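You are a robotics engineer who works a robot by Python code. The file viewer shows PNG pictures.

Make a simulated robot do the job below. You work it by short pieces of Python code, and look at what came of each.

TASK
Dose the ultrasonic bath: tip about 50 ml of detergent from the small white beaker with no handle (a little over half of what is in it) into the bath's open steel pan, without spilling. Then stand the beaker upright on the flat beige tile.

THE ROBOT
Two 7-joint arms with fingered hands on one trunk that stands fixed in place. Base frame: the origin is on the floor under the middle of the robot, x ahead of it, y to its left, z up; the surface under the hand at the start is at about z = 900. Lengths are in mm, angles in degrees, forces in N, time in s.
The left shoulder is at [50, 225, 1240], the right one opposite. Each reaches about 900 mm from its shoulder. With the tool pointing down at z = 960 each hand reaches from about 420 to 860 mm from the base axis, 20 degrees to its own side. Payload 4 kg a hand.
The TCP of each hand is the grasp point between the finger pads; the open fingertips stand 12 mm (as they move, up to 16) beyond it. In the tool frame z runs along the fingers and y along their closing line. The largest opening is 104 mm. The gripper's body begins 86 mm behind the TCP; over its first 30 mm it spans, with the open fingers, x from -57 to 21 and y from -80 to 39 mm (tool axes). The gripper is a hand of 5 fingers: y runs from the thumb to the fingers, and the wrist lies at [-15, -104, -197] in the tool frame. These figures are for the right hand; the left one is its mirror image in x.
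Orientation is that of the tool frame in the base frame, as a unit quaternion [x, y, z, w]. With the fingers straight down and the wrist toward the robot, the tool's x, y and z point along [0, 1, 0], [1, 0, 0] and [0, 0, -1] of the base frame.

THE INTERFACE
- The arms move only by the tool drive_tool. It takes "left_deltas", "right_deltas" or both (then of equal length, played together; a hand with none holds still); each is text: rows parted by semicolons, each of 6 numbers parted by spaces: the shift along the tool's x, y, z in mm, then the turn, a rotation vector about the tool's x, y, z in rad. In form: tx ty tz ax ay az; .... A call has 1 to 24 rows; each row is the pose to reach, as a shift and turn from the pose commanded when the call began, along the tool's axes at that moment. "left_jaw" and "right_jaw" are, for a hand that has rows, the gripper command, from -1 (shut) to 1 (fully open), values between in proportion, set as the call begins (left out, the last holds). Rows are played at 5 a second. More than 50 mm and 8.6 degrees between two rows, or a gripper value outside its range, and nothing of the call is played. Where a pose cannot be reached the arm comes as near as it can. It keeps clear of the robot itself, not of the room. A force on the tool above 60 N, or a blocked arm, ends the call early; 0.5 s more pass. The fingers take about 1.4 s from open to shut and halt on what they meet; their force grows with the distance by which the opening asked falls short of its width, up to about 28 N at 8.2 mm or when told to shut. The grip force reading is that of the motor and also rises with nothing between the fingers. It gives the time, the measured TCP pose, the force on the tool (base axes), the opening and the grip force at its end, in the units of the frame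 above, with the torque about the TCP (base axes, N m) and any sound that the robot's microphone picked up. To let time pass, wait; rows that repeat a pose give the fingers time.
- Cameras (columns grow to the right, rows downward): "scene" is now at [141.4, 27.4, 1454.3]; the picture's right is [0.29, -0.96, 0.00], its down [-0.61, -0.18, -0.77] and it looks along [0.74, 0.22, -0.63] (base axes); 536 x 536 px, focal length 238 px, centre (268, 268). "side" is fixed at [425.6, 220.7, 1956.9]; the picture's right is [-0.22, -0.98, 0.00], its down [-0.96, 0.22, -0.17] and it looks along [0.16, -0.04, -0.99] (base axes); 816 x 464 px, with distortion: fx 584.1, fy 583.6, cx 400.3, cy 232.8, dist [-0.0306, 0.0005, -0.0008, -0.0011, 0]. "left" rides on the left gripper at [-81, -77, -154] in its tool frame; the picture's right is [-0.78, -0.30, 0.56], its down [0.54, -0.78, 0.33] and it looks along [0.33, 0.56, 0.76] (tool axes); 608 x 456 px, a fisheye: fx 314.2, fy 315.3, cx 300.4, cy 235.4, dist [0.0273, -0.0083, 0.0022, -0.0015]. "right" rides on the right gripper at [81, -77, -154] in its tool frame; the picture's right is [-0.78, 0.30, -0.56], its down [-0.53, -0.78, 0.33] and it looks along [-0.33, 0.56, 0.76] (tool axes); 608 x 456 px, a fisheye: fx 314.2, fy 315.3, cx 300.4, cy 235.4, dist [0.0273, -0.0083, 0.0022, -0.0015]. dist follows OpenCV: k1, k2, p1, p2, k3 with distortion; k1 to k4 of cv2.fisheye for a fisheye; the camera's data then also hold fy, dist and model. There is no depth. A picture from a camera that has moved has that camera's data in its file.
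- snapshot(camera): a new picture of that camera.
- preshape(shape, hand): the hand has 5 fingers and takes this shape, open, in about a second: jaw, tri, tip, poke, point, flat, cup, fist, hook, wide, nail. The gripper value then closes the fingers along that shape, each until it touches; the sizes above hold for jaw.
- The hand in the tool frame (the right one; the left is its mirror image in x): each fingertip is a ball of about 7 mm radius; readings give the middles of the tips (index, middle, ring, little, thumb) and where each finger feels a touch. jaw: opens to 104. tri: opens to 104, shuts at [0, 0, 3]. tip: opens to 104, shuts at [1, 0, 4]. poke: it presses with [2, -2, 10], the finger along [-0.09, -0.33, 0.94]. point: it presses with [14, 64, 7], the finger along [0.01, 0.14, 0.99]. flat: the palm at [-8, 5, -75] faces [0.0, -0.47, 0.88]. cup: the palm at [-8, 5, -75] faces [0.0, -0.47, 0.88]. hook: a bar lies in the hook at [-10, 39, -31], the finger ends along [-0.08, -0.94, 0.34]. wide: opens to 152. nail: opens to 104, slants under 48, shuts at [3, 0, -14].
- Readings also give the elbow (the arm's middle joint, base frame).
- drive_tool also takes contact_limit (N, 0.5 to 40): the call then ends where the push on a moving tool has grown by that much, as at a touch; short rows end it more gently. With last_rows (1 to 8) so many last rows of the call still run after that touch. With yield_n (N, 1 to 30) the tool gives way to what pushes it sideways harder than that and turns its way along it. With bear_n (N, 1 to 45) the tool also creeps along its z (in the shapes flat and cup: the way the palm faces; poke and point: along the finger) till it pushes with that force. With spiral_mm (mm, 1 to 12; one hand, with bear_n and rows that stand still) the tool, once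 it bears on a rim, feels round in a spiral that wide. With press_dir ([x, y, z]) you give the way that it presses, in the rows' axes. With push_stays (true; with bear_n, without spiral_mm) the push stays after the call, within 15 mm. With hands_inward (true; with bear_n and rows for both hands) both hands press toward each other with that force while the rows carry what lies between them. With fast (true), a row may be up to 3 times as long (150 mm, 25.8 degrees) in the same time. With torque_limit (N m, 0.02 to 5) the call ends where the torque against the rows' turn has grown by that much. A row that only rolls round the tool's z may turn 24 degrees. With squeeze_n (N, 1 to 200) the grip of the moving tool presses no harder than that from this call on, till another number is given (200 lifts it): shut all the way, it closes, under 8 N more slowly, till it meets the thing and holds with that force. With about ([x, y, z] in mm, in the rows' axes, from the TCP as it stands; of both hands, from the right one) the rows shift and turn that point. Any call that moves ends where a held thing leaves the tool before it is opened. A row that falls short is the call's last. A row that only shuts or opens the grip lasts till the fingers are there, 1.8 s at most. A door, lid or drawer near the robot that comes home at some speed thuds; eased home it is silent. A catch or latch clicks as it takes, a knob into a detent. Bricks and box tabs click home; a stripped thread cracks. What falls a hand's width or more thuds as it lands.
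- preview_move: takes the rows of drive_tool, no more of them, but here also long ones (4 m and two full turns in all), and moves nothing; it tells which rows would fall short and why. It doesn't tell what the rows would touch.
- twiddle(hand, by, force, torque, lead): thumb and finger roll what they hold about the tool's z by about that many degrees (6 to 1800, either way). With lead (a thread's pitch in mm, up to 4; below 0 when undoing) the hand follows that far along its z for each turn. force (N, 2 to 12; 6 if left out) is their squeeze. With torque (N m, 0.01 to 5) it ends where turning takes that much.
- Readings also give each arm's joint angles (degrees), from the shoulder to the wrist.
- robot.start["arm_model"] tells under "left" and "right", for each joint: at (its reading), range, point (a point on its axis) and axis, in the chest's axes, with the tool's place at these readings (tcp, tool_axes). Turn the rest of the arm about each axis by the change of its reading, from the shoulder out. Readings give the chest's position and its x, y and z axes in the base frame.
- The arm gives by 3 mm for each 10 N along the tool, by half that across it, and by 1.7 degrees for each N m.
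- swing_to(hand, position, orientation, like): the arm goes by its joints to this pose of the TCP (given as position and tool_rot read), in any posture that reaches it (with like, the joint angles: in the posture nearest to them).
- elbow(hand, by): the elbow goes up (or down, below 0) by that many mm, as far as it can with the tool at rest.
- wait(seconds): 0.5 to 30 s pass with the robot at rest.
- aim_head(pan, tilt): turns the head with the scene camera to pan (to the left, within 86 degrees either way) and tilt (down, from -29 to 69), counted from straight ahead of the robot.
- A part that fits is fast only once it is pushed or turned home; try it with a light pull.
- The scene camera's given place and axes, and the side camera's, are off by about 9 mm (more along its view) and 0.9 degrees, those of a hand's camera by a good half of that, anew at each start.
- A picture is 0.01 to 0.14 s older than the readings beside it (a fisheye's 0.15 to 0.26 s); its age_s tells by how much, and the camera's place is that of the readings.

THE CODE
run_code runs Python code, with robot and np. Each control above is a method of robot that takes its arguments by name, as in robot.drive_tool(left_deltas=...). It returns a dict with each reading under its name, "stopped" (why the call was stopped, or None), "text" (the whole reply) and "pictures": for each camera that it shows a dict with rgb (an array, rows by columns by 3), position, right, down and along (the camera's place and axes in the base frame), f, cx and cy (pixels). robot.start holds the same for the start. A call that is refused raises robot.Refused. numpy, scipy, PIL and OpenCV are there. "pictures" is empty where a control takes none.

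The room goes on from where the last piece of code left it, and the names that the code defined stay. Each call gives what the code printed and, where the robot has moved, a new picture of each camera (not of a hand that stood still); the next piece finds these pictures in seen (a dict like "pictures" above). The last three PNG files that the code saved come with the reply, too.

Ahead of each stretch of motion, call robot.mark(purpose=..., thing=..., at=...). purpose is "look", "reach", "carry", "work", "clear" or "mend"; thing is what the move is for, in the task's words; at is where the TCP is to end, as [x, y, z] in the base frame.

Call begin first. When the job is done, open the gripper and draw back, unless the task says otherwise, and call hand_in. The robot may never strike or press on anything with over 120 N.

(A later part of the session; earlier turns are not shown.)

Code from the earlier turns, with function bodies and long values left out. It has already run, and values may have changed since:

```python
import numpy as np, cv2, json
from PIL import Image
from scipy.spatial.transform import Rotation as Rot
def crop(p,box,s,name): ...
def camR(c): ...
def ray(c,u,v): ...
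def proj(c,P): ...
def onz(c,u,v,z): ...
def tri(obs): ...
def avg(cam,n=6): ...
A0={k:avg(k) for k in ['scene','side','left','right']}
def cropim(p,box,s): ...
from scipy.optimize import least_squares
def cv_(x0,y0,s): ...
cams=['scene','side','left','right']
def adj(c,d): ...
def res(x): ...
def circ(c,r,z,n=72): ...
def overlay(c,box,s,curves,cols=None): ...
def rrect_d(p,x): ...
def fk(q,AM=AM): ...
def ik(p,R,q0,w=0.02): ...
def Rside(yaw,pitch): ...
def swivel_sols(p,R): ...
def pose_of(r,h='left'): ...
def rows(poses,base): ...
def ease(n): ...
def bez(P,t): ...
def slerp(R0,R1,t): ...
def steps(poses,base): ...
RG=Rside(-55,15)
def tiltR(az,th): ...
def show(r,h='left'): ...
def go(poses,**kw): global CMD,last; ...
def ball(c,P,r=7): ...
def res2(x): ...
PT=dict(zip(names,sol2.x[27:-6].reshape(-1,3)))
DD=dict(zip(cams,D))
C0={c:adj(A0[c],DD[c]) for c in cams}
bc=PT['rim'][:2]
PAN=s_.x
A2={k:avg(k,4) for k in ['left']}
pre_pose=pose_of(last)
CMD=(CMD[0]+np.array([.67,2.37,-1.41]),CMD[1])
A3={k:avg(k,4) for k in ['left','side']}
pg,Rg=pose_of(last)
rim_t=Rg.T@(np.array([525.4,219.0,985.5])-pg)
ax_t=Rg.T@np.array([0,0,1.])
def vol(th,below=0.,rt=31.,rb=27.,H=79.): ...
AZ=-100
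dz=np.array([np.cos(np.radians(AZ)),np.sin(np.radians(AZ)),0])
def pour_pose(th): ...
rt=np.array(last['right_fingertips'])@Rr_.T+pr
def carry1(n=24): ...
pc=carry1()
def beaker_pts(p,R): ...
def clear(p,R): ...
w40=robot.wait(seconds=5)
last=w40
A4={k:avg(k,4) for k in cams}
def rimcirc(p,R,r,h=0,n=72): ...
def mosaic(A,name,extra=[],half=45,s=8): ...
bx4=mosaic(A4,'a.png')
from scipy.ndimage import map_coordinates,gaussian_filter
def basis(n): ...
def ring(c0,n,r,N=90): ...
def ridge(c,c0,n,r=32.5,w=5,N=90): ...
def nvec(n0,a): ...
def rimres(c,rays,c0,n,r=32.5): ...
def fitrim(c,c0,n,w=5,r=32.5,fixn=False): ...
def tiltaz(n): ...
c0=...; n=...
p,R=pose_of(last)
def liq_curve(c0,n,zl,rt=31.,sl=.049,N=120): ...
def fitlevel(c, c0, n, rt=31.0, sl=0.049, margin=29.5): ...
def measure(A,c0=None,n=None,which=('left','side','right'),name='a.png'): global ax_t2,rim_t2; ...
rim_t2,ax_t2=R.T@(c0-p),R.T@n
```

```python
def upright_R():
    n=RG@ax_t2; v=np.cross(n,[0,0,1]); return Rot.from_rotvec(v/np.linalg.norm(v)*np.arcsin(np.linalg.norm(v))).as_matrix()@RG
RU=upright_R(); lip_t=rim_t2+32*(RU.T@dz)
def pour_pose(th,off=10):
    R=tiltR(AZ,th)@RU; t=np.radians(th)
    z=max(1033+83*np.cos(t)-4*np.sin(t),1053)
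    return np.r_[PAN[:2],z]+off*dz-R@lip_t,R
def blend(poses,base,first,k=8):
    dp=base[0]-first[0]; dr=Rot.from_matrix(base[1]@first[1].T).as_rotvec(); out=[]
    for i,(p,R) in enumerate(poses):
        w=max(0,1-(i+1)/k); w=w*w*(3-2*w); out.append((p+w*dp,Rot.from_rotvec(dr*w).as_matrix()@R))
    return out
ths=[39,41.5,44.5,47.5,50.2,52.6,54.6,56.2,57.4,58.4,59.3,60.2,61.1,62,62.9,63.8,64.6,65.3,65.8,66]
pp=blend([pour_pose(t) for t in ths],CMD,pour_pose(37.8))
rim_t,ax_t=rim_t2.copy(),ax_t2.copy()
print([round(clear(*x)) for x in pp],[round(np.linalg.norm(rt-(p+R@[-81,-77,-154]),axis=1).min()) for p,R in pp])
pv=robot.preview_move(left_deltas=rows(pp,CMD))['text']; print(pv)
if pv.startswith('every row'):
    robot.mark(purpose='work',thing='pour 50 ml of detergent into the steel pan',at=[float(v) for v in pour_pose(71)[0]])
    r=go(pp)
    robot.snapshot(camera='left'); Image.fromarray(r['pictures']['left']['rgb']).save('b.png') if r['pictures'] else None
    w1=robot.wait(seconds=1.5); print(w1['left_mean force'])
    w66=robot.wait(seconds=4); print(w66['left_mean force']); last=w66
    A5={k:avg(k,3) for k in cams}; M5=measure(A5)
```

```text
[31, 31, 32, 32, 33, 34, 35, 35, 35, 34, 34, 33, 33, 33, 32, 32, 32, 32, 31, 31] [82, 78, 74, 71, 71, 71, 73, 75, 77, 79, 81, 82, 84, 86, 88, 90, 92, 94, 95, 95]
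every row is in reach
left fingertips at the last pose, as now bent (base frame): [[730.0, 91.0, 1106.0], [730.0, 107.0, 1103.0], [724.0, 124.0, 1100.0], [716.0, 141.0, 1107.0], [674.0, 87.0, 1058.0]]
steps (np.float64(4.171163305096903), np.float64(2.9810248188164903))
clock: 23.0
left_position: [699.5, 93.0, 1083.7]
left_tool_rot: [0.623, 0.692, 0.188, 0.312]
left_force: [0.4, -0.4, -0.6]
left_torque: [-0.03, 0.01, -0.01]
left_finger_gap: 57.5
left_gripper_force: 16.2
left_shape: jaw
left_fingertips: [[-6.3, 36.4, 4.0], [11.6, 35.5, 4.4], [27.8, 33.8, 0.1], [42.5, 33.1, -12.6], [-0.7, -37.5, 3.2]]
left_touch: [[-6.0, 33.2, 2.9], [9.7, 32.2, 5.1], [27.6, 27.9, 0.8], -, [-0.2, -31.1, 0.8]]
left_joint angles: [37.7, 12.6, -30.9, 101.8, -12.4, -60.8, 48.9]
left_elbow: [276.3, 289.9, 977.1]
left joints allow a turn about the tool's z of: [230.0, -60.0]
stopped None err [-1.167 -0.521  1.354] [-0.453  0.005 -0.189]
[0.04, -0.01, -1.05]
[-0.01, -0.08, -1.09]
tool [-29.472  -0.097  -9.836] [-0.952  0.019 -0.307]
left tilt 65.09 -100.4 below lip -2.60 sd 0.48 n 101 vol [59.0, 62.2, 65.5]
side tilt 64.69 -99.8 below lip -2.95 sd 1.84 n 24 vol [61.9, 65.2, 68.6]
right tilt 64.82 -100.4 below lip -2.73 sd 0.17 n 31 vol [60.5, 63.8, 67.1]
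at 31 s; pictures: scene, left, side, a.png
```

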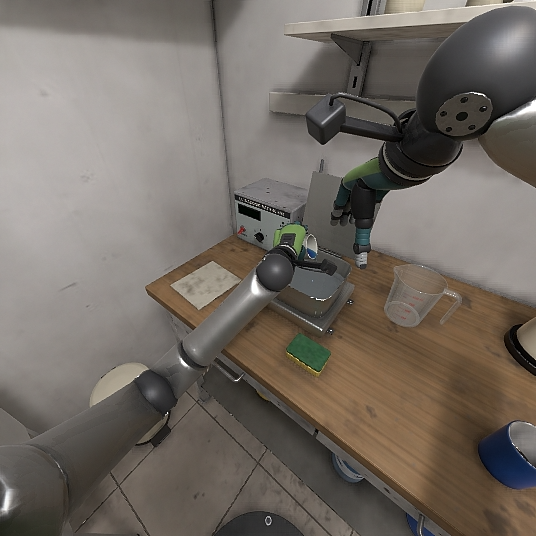

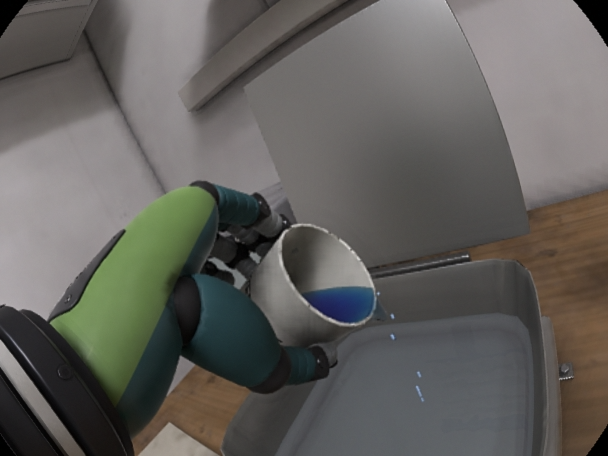

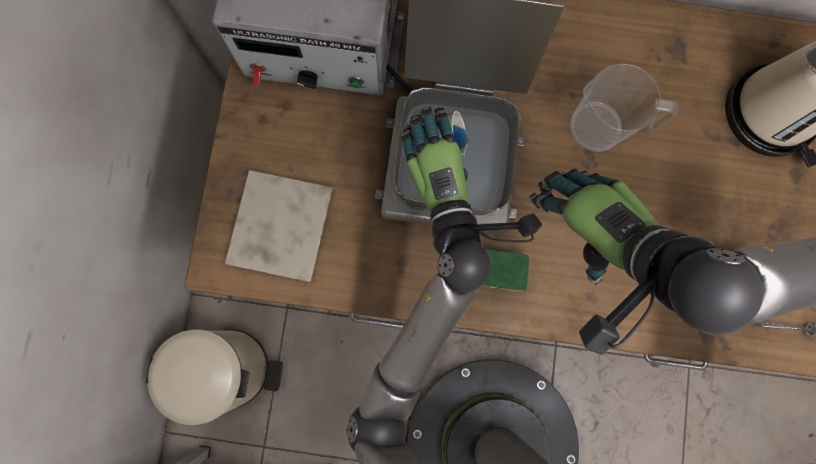

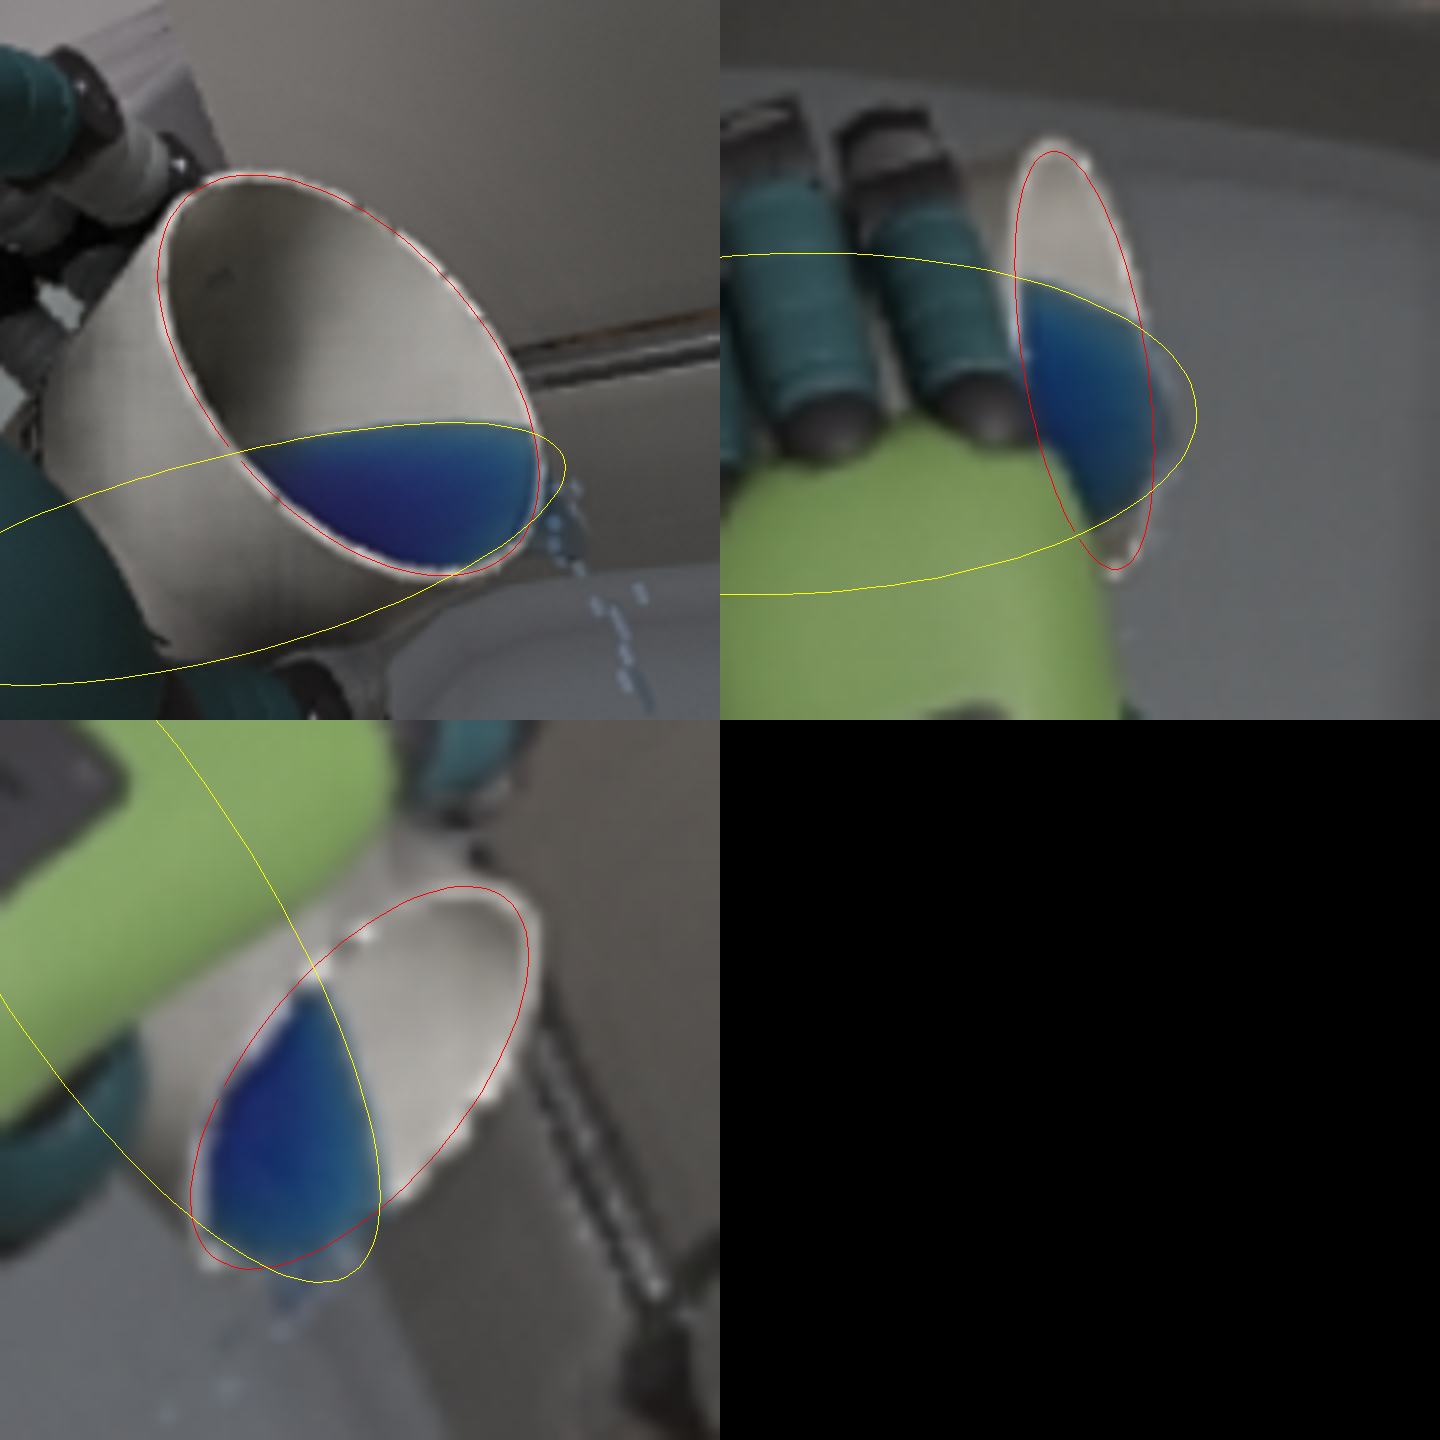

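```python
ths=66+(74.8-66)*ease(14)
pp=[pour_pose(t) for t in ths]
r=go(pp)
w=robot.wait(seconds=3); print(w['left_mean force'],w['clock']); last=w
A6={k:avg(k,1) for k in ('left','right')}; M6=measure(A6,which=('left','right'))
```

```text
steps (np.float64(0.8741439686771322), np.float64(1.0843327245026093))
clock: 36.5
left_position: [699.2, 89.2, 1079.3]
left_tool_rot: [0.642, 0.672, 0.25, 0.272]
left_force: [-1.0, 0.1, -1.1]
left_torque: [-0.01, 0.01, 0.0]
left_finger_gap: 57.4
left_gripper_force: 15.4
left_shape: jaw
left_fingertips: [[-6.3, 36.4, 4.0], [11.6, 35.5, 4.4], [27.8, 33.8, 0.1], [42.5, 33.1, -12.6], [-0.7, -37.5, 3.2]]
left_touch: [[-5.3, 32.8, 2.7], [9.5, 32.0, 5.3], [27.7, 28.4, 0.4], -, [0.6, -32.7, 1.3]]
left_joint angles: [39.0, 13.5, -35.1, 101.2, -16.6, -61.6, 46.1]
left_elbow: [278.3, 297.4, 985.3]
left joints allow a turn about the tool's z of: [220.0, -60.0]
stopped None err [-0.871 -0.942  0.958] [-0.224 -0.01  -0.055]
[0.11, -0.03, -0.63] 39.6
tool [-28.671   0.513 -10.072] [-0.951  0.015 -0.308]
left tilt 73.96 -100.4 below lip -3.08 sd 0.36 n 87 vol [33.0, 34.7, 36.5]
right tilt 73.01 -100.4 below lip -2.67 sd 0.13 n 22 vol [34.2, 36.1, 37.9]
at 40 s; pictures: scene, left, side, a.png
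```

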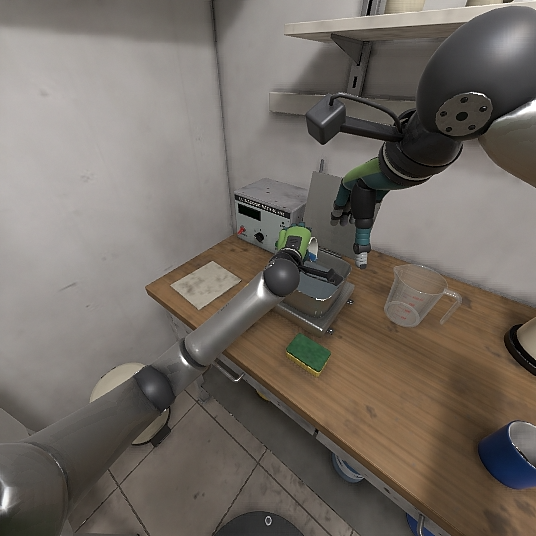

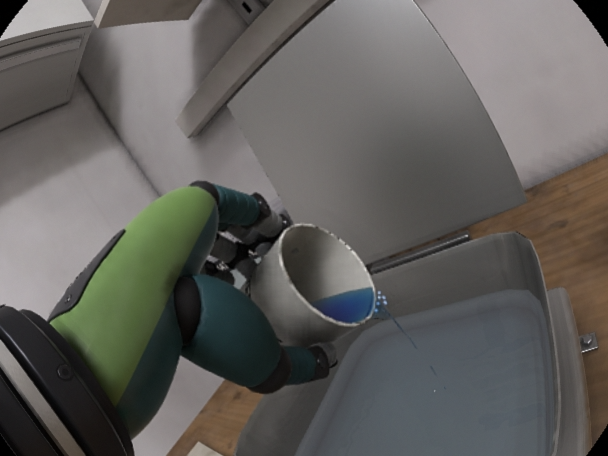

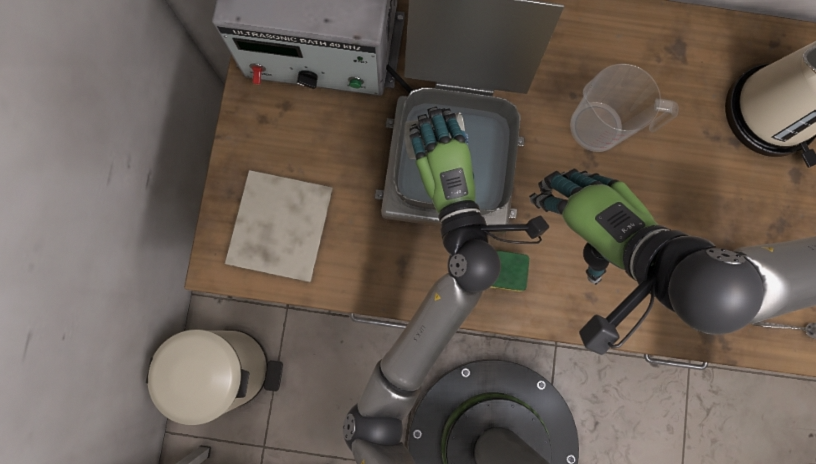

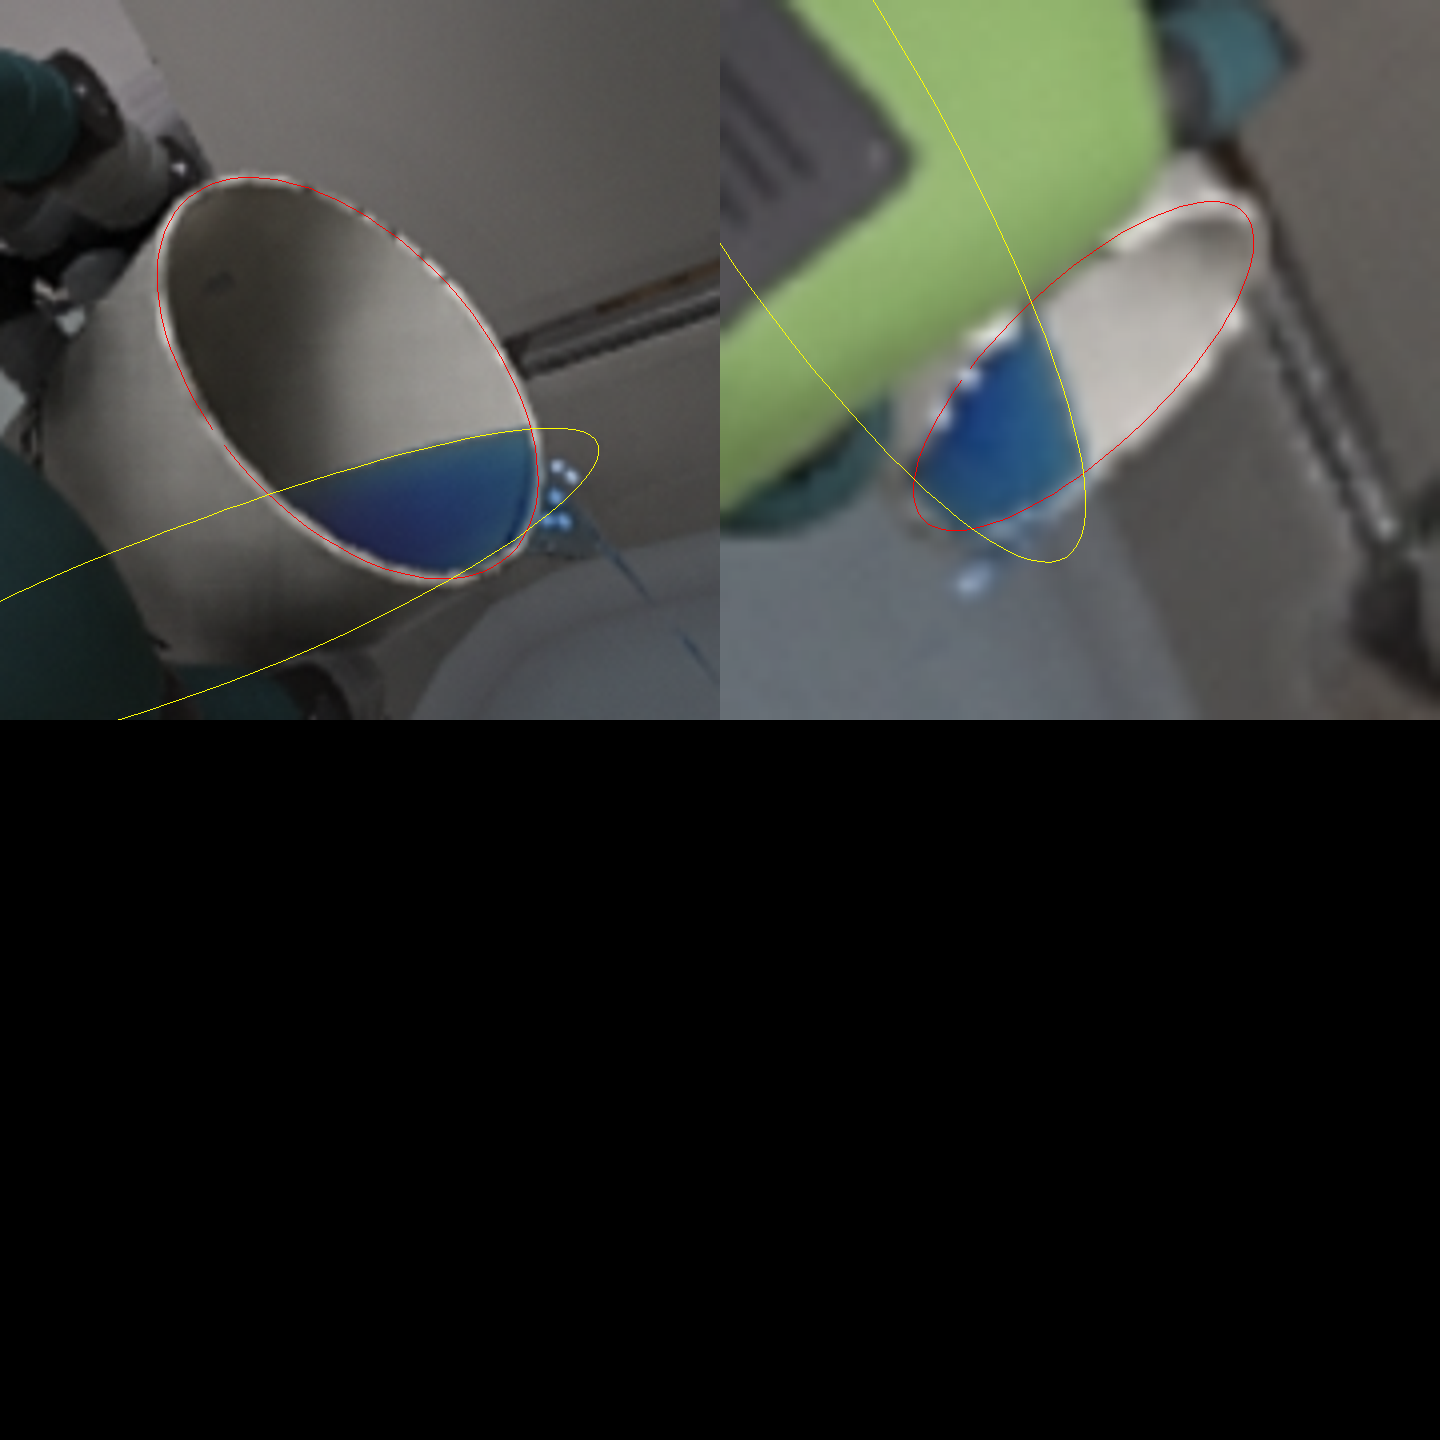

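```python
ths=74.8+(55-74.8)*ease(7)
r=go([pour_pose(t) for t in ths])
w=robot.wait(seconds=6); print(w['left_mean force'],w['clock']); last=w
A7={k:avg(k,3) for k in cams}; M7=measure(A7)
```

```text
steps (np.float64(3.378619794869148), np.float64(4.8794972602617435))
clock: 44.3
left_position: [701.1, 95.9, 1089.3]
left_tool_rot: [0.594, 0.712, 0.116, 0.357]
left_force: [1.2, 0.1, -0.7]
left_torque: [0.0, 0.01, 0.04]
left_finger_gap: 57.4
left_gripper_force: 16.1
left_shape: jaw
left_fingertips: [[-6.3, 36.4, 4.0], [10.6, 36.6, 3.9], [27.8, 33.8, 0.1], [42.5, 33.1, -12.6], [-0.7, -37.5, 3.2]]
left_touch: [[-5.8, 33.4, 2.8], [9.2, 32.2, 4.7], [26.9, 28.8, 1.2], -, [0.1, -33.2, 0.7]]
left_joint angles: [36.7, 11.6, -26.6, 102.0, -7.5, -59.6, 53.0]
left_elbow: [270.3, 288.6, 973.8]
left joints allow a turn about the tool's z of: [60.0, -50.0]
stopped None err [-0.073 -0.488  0.974] [-0.024 -0.257  0.026]
[-0.05, 0.04, -0.75] 50.3
tool [-29.252  -0.48   -9.141] [-0.951  0.014 -0.309]
left tilt 54.37 -100.9 below lip 15.53 sd 0.12 n 33 vol [30.5, 33.5, 36.6]
side tilt 54.96 -101.8
right tilt 54.37 -100.4 below lip 15.27 sd 0.25 n 20 vol [31.3, 34.2, 37.3]
at 50 s; pictures: scene, left, side, a.png
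```

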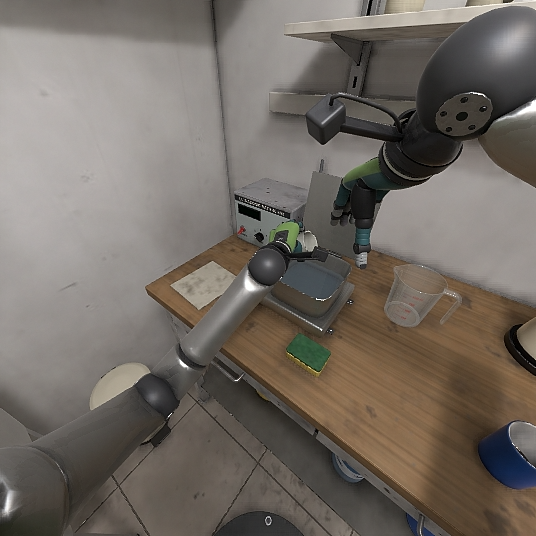

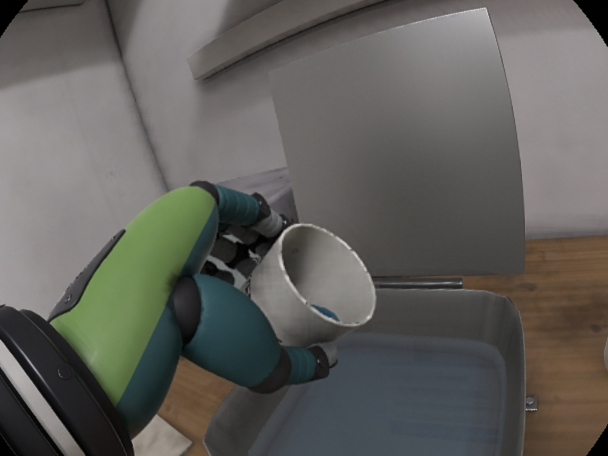

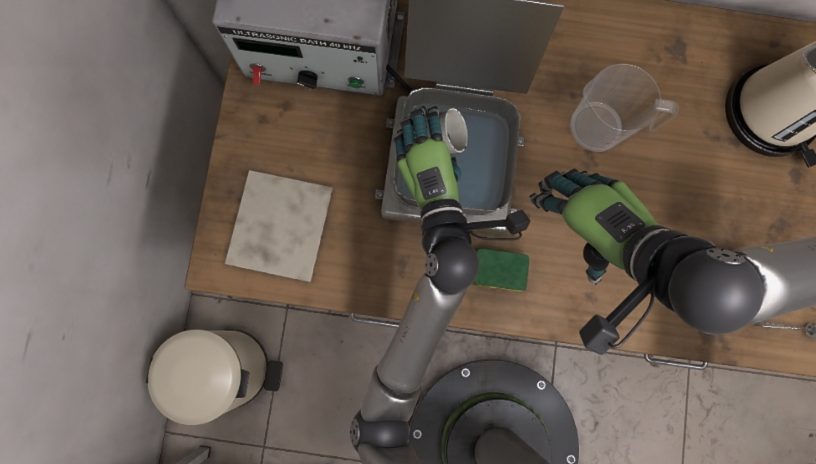

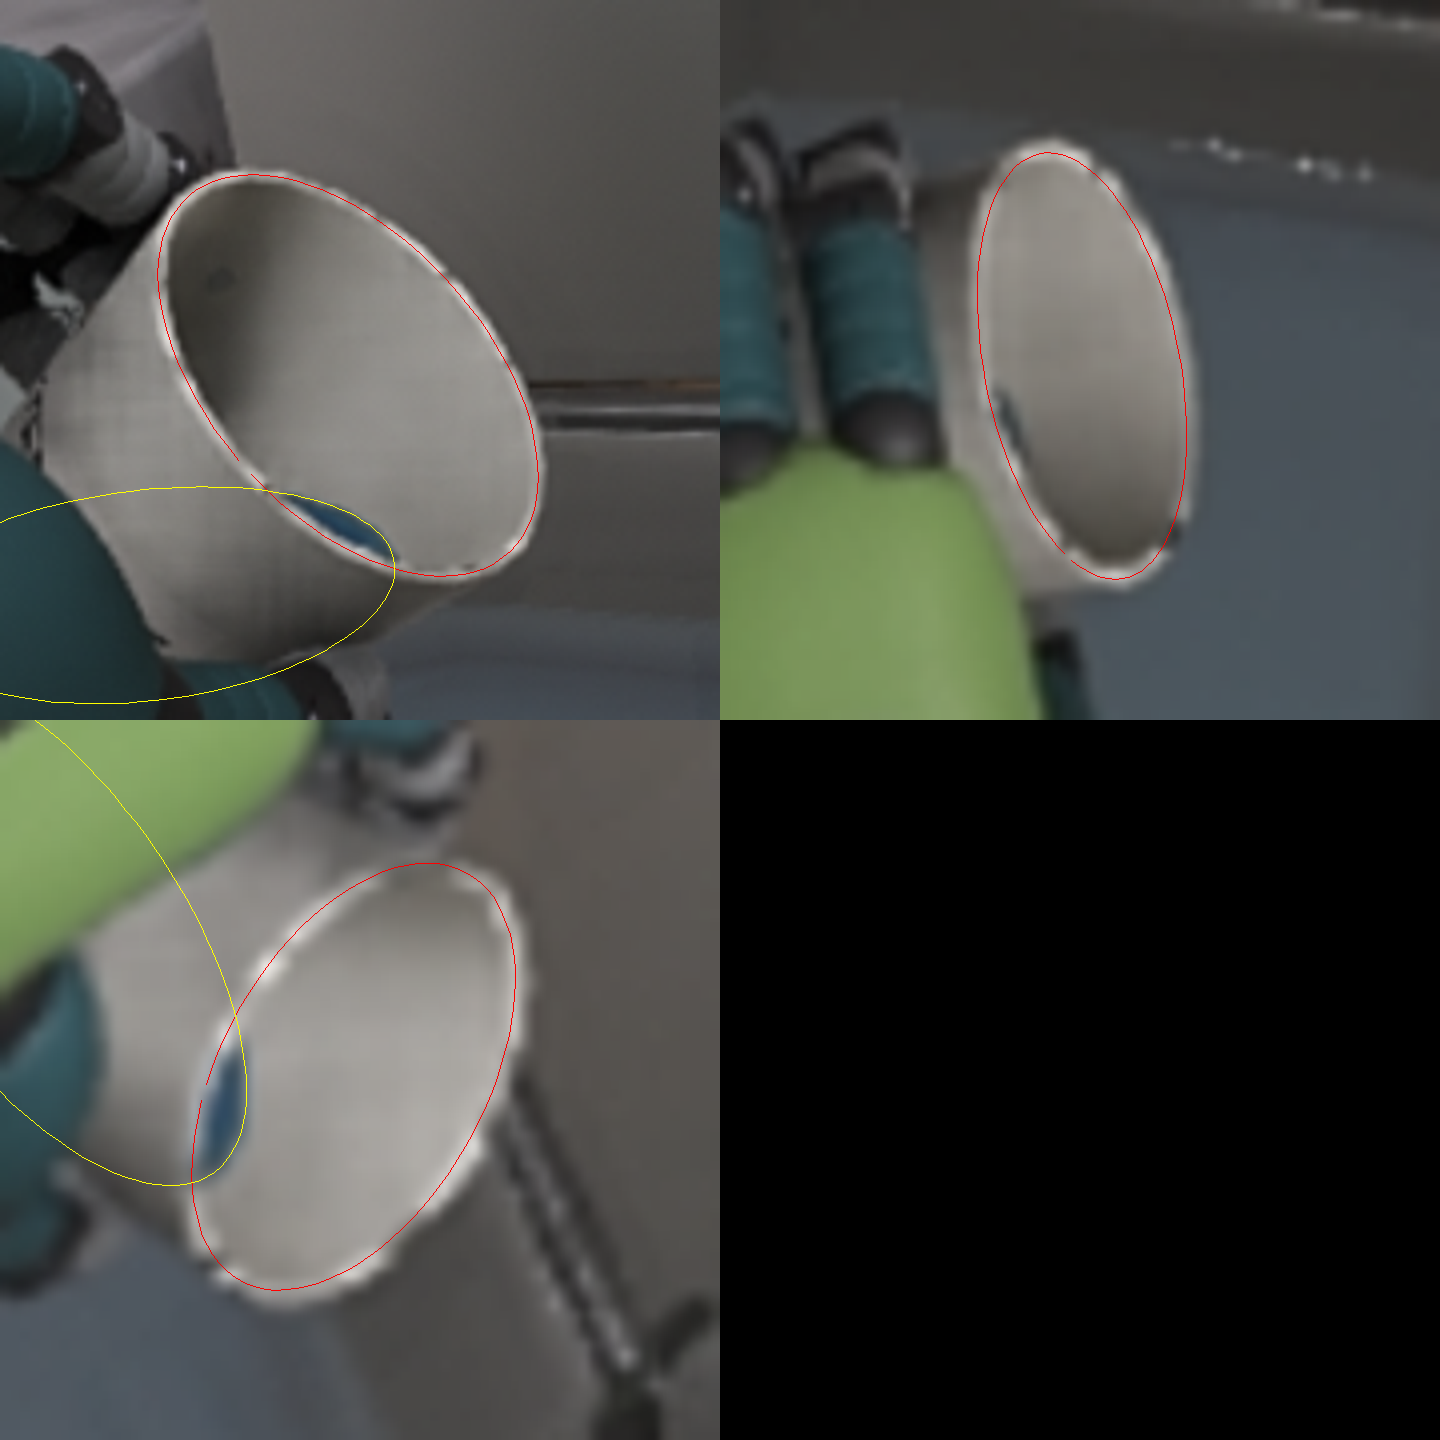

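```python
rim_t,ax_t=rim_t2.copy(),ax_t2.copy()
ax_c=ax_t2+np.array([.002,-.001,-.006]); ax_c/=np.linalg.norm(ax_c)
Rb=Rside(-42,15); n=Rb@ax_c; v=np.cross(n,[0,0,1]); RT=Rot.from_rotvec(v/np.linalg.norm(v)*np.arcsin(np.linalg.norm(v))).as_matrix()@Rb
TC=np.mean([PT[k] for k in ['tFL','tFR','tBR','tBL']],0)
PL=np.r_[TC[:2],988.]-RT@rim_t; print(TC,PL)
p0,R0=CMD; pe=PL+[0,0,12]
ts=ease(24); pc=[]
for t in ts:
    s=np.clip(t/.55,0,1); s=s*s*(3-2*s)*.5+.5*(1-(1-s)**2)
    pc.append((bez([p0,p0+[0,15,45],np.array([670,300,1150.]),pe+[0,0,110],pe],t),slerp(R0,RT,s)))
print(steps(pc,CMD),[round(clear(*x)) for x in pc],[round(np.linalg.norm(rt-(p+R@[-81,-77,-154]),axis=1).min()) for p,R in pc][:10])
print([round(tiltaz(R@ax_c)[0]) for p,R in pc[:14]])
pv=robot.preview_move(left_deltas=rows(pc,CMD))['text']; print(pv)
```

```text
[651.795 393.619 905.285] [651.972 394.622 957.366]
(np.float64(33.08668895979918), np.float64(7.804981996212278)) [37, 38, 39, 40, 41, 41, 41, 41, 42, 46, 57, 74, 96, 119, 140, 156, 166, 174, 178, 179, 181, 181, 181, 181] [71, 68, 65, 62, 61, 67, 83, 110, 145, 185]
[53, 52, 50, 47, 44, 39, 33, 26, 18, 11, 5, 1, 0, 0]
every row is in reach
left fingertips at the last pose, as now bent (base frame): [[682.0, 417.0, 975.0], [678.0, 421.0, 959.0], [670.0, 425.0, 944.0], [657.0, 434.0, 934.0], [630.0, 364.0, 970.0]]
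at 50 s; pictures: scene, side
```

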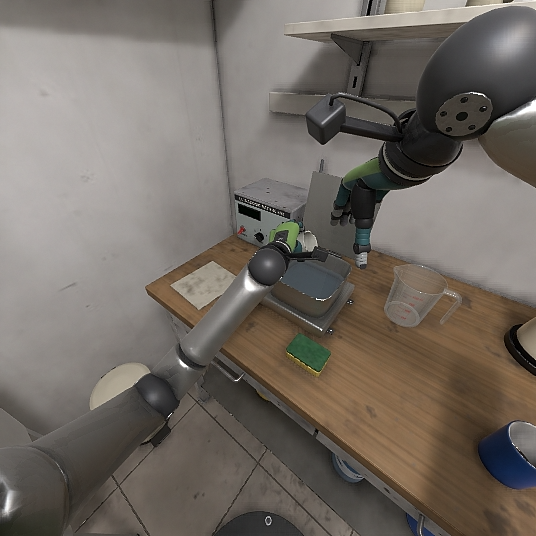

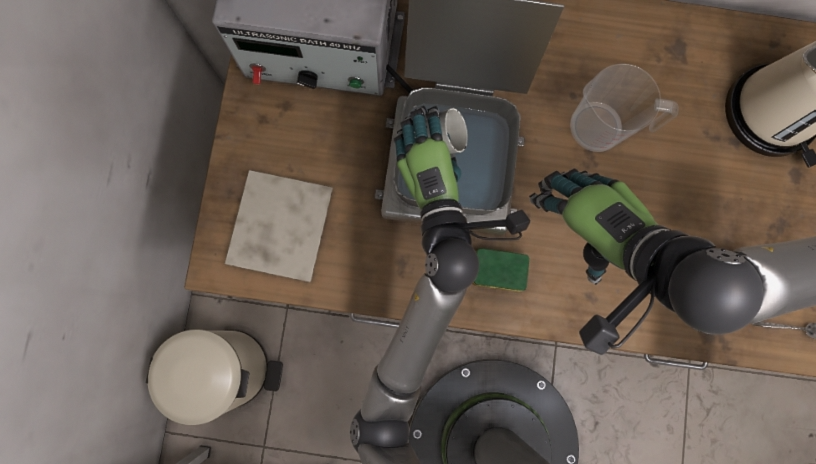

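```python
pc=[]
for t in ts:
    s=np.clip(t/.58,0,1); s=s*s*(3-2*s)*.5+.5*(1-(1-s)**2)
    pc.append((bez([p0,p0+[0,30,18],np.array([670,300,1160.]),pe+[0,0,110],pe],t),slerp(R0,RT,s)))
cl=[round(clear(*x)) for x in pc]; cr=[round(np.linalg.norm(rt-(p+R@[-81,-77,-154]),axis=1).min()) for p,R in pc]; print(cl,cr[:10])
assert min(cl)>22 and min(cr)>66
robot.mark(purpose='carry',thing='beaker to the flat beige tile',at=[float(v) for v in PL])
r=go(pc)
A8={k:avg(k,3) for k in cams}; M8=measure(A8)
p,R=pose_of(last); print('rim',p+R@rim_t2)
```

```text
[36, 36, 35, 34, 33, 31, 29, 29, 33, 42, 57, 76, 99, 121, 141, 157, 167, 174, 178, 179, 181, 181, 181, 181] [72, 70, 69, 68, 69, 76, 91, 116, 149, 188]
steps (np.float64(31.714432583198406), np.float64(7.512185618862062))
clock: 55.5
left_position: [652.8, 394.2, 968.1]
left_tool_rot: [0.295, 0.754, -0.205, 0.55]
left_force: [0.1, 0.3, -0.6]
left_torque: [-0.02, -0.01, 0.01]
left_finger_gap: 57.2
left_gripper_force: 16.3
left_shape: jaw
left_fingertips: [[-6.3, 36.4, 4.0], [10.6, 36.6, 3.9], [27.8, 33.8, 0.1], [43.2, 31.6, -12.3], [-0.7, -37.5, 3.2]]
left_touch: [[-5.4, 33.7, 1.6], [10.2, 32.0, 4.9], [25.9, 28.7, 0.9], -, [0.0, -32.4, 0.8]]
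left_joint angles: [10.6, 24.1, 13.3, 92.3, 47.8, -35.2, 52.3]
left_elbow: [127.4, 373.2, 930.0]
left joints allow a turn about the tool's z of: [10.0, -180.0]
stopped None err [ 0.828 -0.422 -1.266] [-0.041 -0.288 -0.08 ]
tool [-29.67   -2.555  -7.88 ] [-0.949  0.015 -0.314]
left tilt 0.18 138.4
side tilt 0.92 152.2 below lip 67.10 sd 10.34 n 71 vol [22.3, 26.9, 31.5]
right tilt 1.06 121.7
rim [652.063 390.789 998.706]
at 56 s; pictures: scene, left, side, a.png
```

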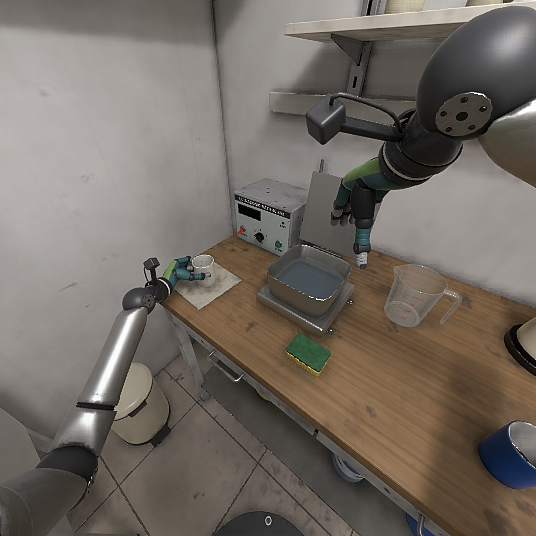

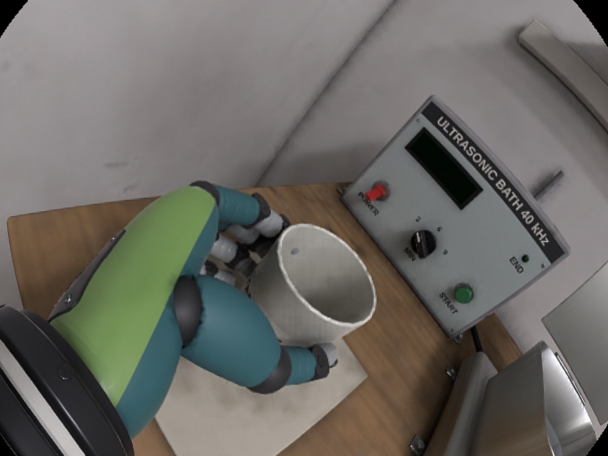

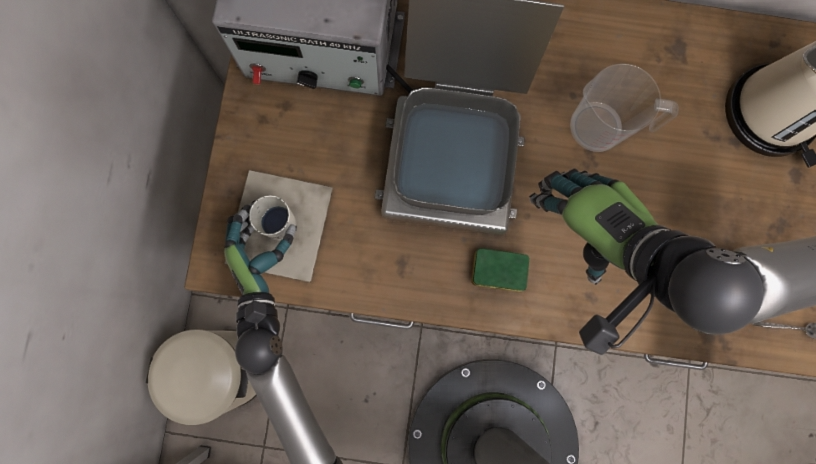

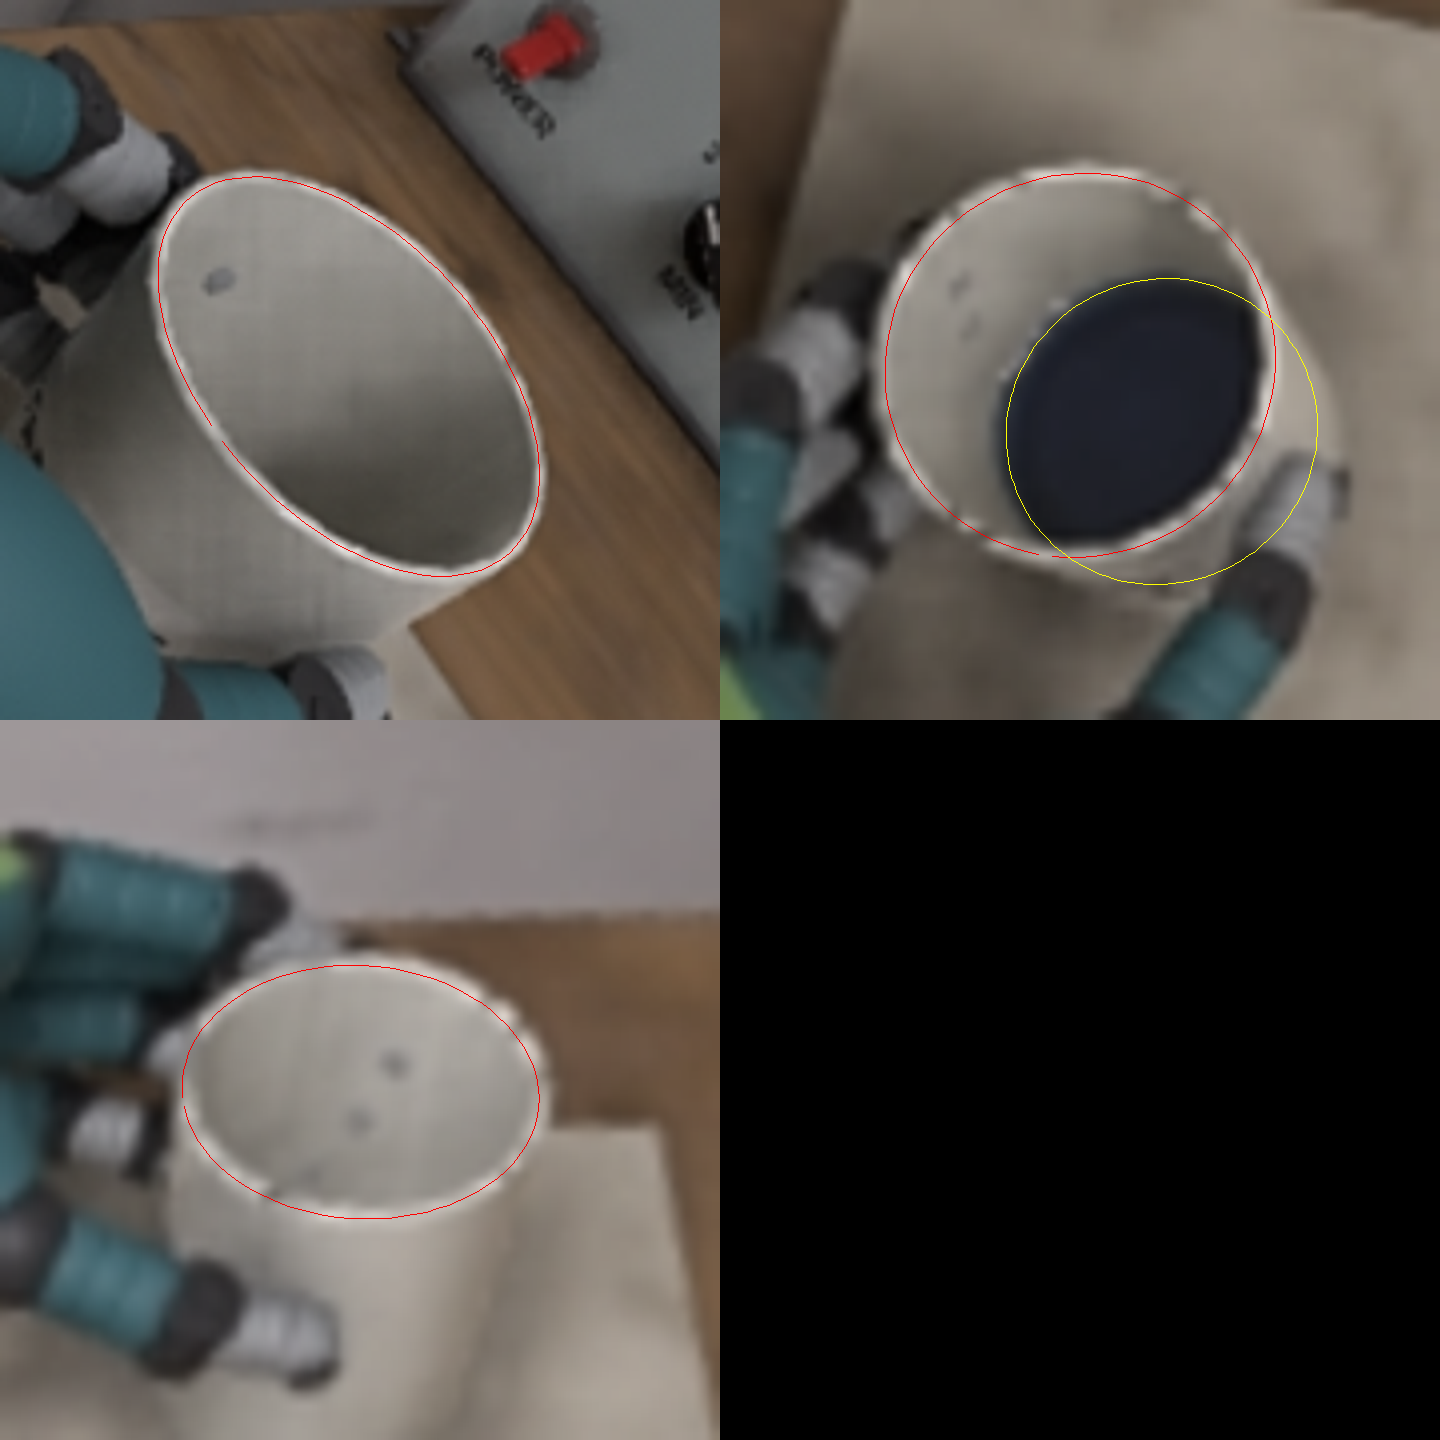

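```python
p0,R0=CMD
r=go([(p0+[0,0,-d],R0) for d in (3,6,8,9.5,11,12.2,13.4,14.6,15.8,17)],contact_limit=2.5)
print(pose_of(r)[0]+pose_of(r)[1]@rim_t2)
```

```text
steps (np.float64(3.0), np.float64(0.0))
clock: 57.1
left_position: [653.1, 393.3, 963.4]
left_tool_rot: [0.295, 0.754, -0.204, 0.55]
left_force: [0.0, -1.0, 1.3]
left_torque: [0.03, -0.03, 0.0]
left_finger_gap: 57.1
left_gripper_force: 16.4
left_shape: jaw
left_fingertips: [[-6.3, 36.4, 4.0], [10.6, 36.6, 3.9], [26.7, 34.5, -0.3], [43.2, 31.6, -12.3], [-0.5, -35.4, 3.7]]
left_touch: [[-6.0, 33.7, 3.3], [9.9, 32.0, 4.3], [27.7, 28.6, 1.2], -, [-0.8, -32.0, 1.3]]
left_joint angles: [10.3, 24.1, 13.0, 91.5, 48.5, -34.2, 51.4]
left_elbow: [128.4, 374.6, 934.7]
left joints allow a turn about the tool's z of: [10.0, -180.0]
stopped in row 5 (left hand): the force on the tool changed by as much as was asked; the commanded pose now lies on the row's line, as far along as the tool got
stopped stopped in row 5 (left hand): the force on the tool changed by as much as was asked; the commanded pose now lies on the row's line, as far along as the tool got err [ 1.128 -1.322 11.034] [ 0.046 -0.322 -0.017]
[652.348 389.842 994.   ]
at 57 s; pictures: scene, left, side
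```

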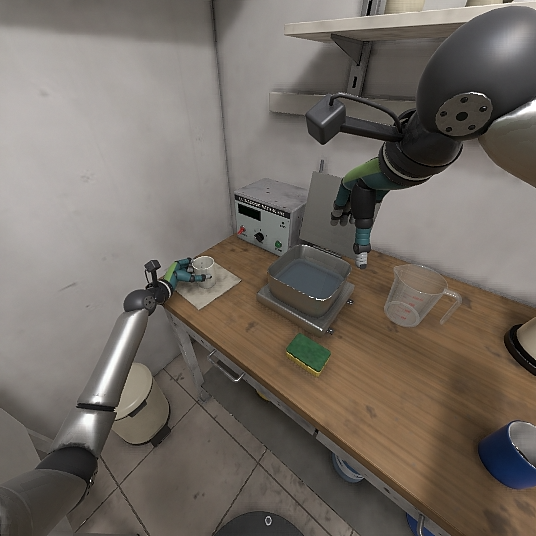

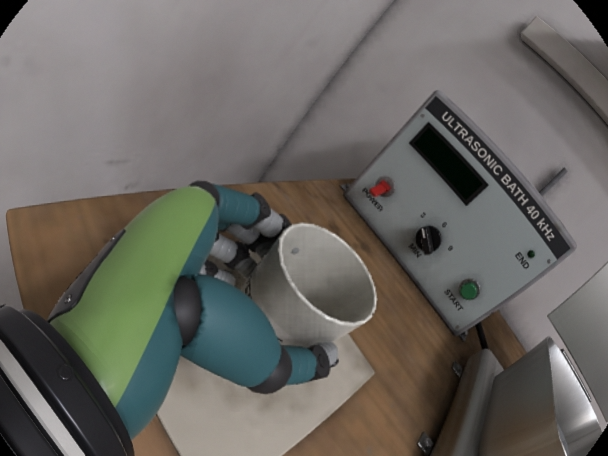

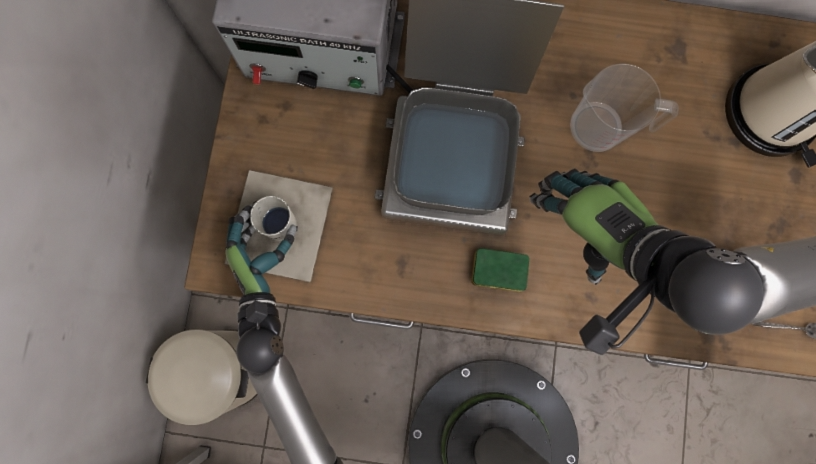

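```python
p0,R0=CMD
hb=R0[:,2].copy(); hb[2]=0; hb/=np.linalg.norm(hb)
END=p0-140*hb+[0,0,95]
robot.mark(purpose='clear',thing='small white beaker',at=[float(v) for v in END])
r=go([(p0,R0)]*3,left_jaw=1)
print('gap',r['left_finger_gap'])
if r['left_finger_gap']>90 and not r['stopped']:
    r=go([(bez([p0,p0-90*hb+[0,0,12],END],t),R0) for t in ease(11)])
A9={k:avg(k,3) for k in cams}
W=Image.new('RGB',(1440,1440))
for i,k in enumerate(cams):
    c=adj(A9[k],DD[k]); a,b,e=fitrim(c,np.array([652.3,390.5,992.]),np.array([0,0,1.]),w=3); print(k,a,tiltaz(b))
    uv=proj(c,[652,392,940])[0].round().astype(int); h=90 if k in('left','side','right') else 60
    W.paste(cropim(c,(uv[0]-h,uv[1]-h,uv[0]+h,uv[1]+h),720//(2*h)),((i%2)*720,(i//2)*720))
W.save('a.png')
W=Image.new('RGB',(1500,900)); W.paste(cropim(A0['side'],(320,20,570,320),3),(0,0)); W.paste(cropim(A9['side'],(320,20,570,320),3),(750,0)); W.save('b.png')
crop(A9['right'],(30,0,420,400),3,'c.png')
```

```text
steps (np.float64(0.0), np.float64(0.0))
clock: 59.2
left_position: [653.2, 393.3, 963.3]
left_tool_rot: [0.295, 0.754, -0.205, 0.55]
left_force: [-0.1, -0.4, -0.7]
left_mean force: [0.12, 0.08, 0.08]
left_torque: [0.02, -0.02, -0.01]
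left_finger_gap: 103.7
left_gripper_force: 0.0
left_shape: jaw
left_fingertips: [[-5.9, 57.9, 3.1], [11.4, 58.6, 4.7], [28.1, 58.8, 0.2], [42.4, 54.3, -18.4], [-0.4, -60.2, 0.8]]
left_joint angles: [10.4, 24.0, 13.0, 91.5, 48.5, -34.2, 51.5]
left_elbow: [128.4, 374.6, 934.7]
left joints allow a turn about the tool's z of: [10.0, -180.0]
stopped None err [ 0.1  0.  -0.1] [-0.086  0.034 -0.063]
gap 103.7
steps (np.float64(26.76028774897746), np.float64(0.0))
clock: 61.7
left_position: [549.1, 488.2, 1058.9]
left_tool_rot: [0.295, 0.754, -0.205, 0.55]
left_force: [0.9, 0.5, -0.1]
left_torque: [0.01, 0.01, 0.01]
left_finger_gap: 103.7
left_gripper_force: 0.0
left_shape: jaw
left_fingertips: [[-5.9, 57.9, 3.1], [11.4, 58.6, 4.7], [28.1, 58.8, 0.2], [42.4, 54.3, -18.4], [-0.1, -60.3, 1.7]]
left_joint angles: [-4.0, 37.9, 31.0, 105.2, 65.0, -44.6, 54.3]
left_elbow: [47.0, 449.0, 968.0]
left joints allow a turn about the tool's z of: [190.0, -150.0]
stopped None err [0.5   1.735 0.5  ] [-0.086  0.034 -0.063]
scene [659.706 396.414 982.25 ] (np.float64(1.8), np.float64(175.9))
side [650.309 389.789 996.573] (np.float64(1.21), np.float64(-113.6))
left [651.406 393.993 994.945] (np.float64(0.23), np.float64(-109.9))
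right [652.025 390.609 990.264] (np.float64(0.9), np.float64(129.4))
at 62 s; pictures: scene, left, side, a.png, b.png, c.png
```

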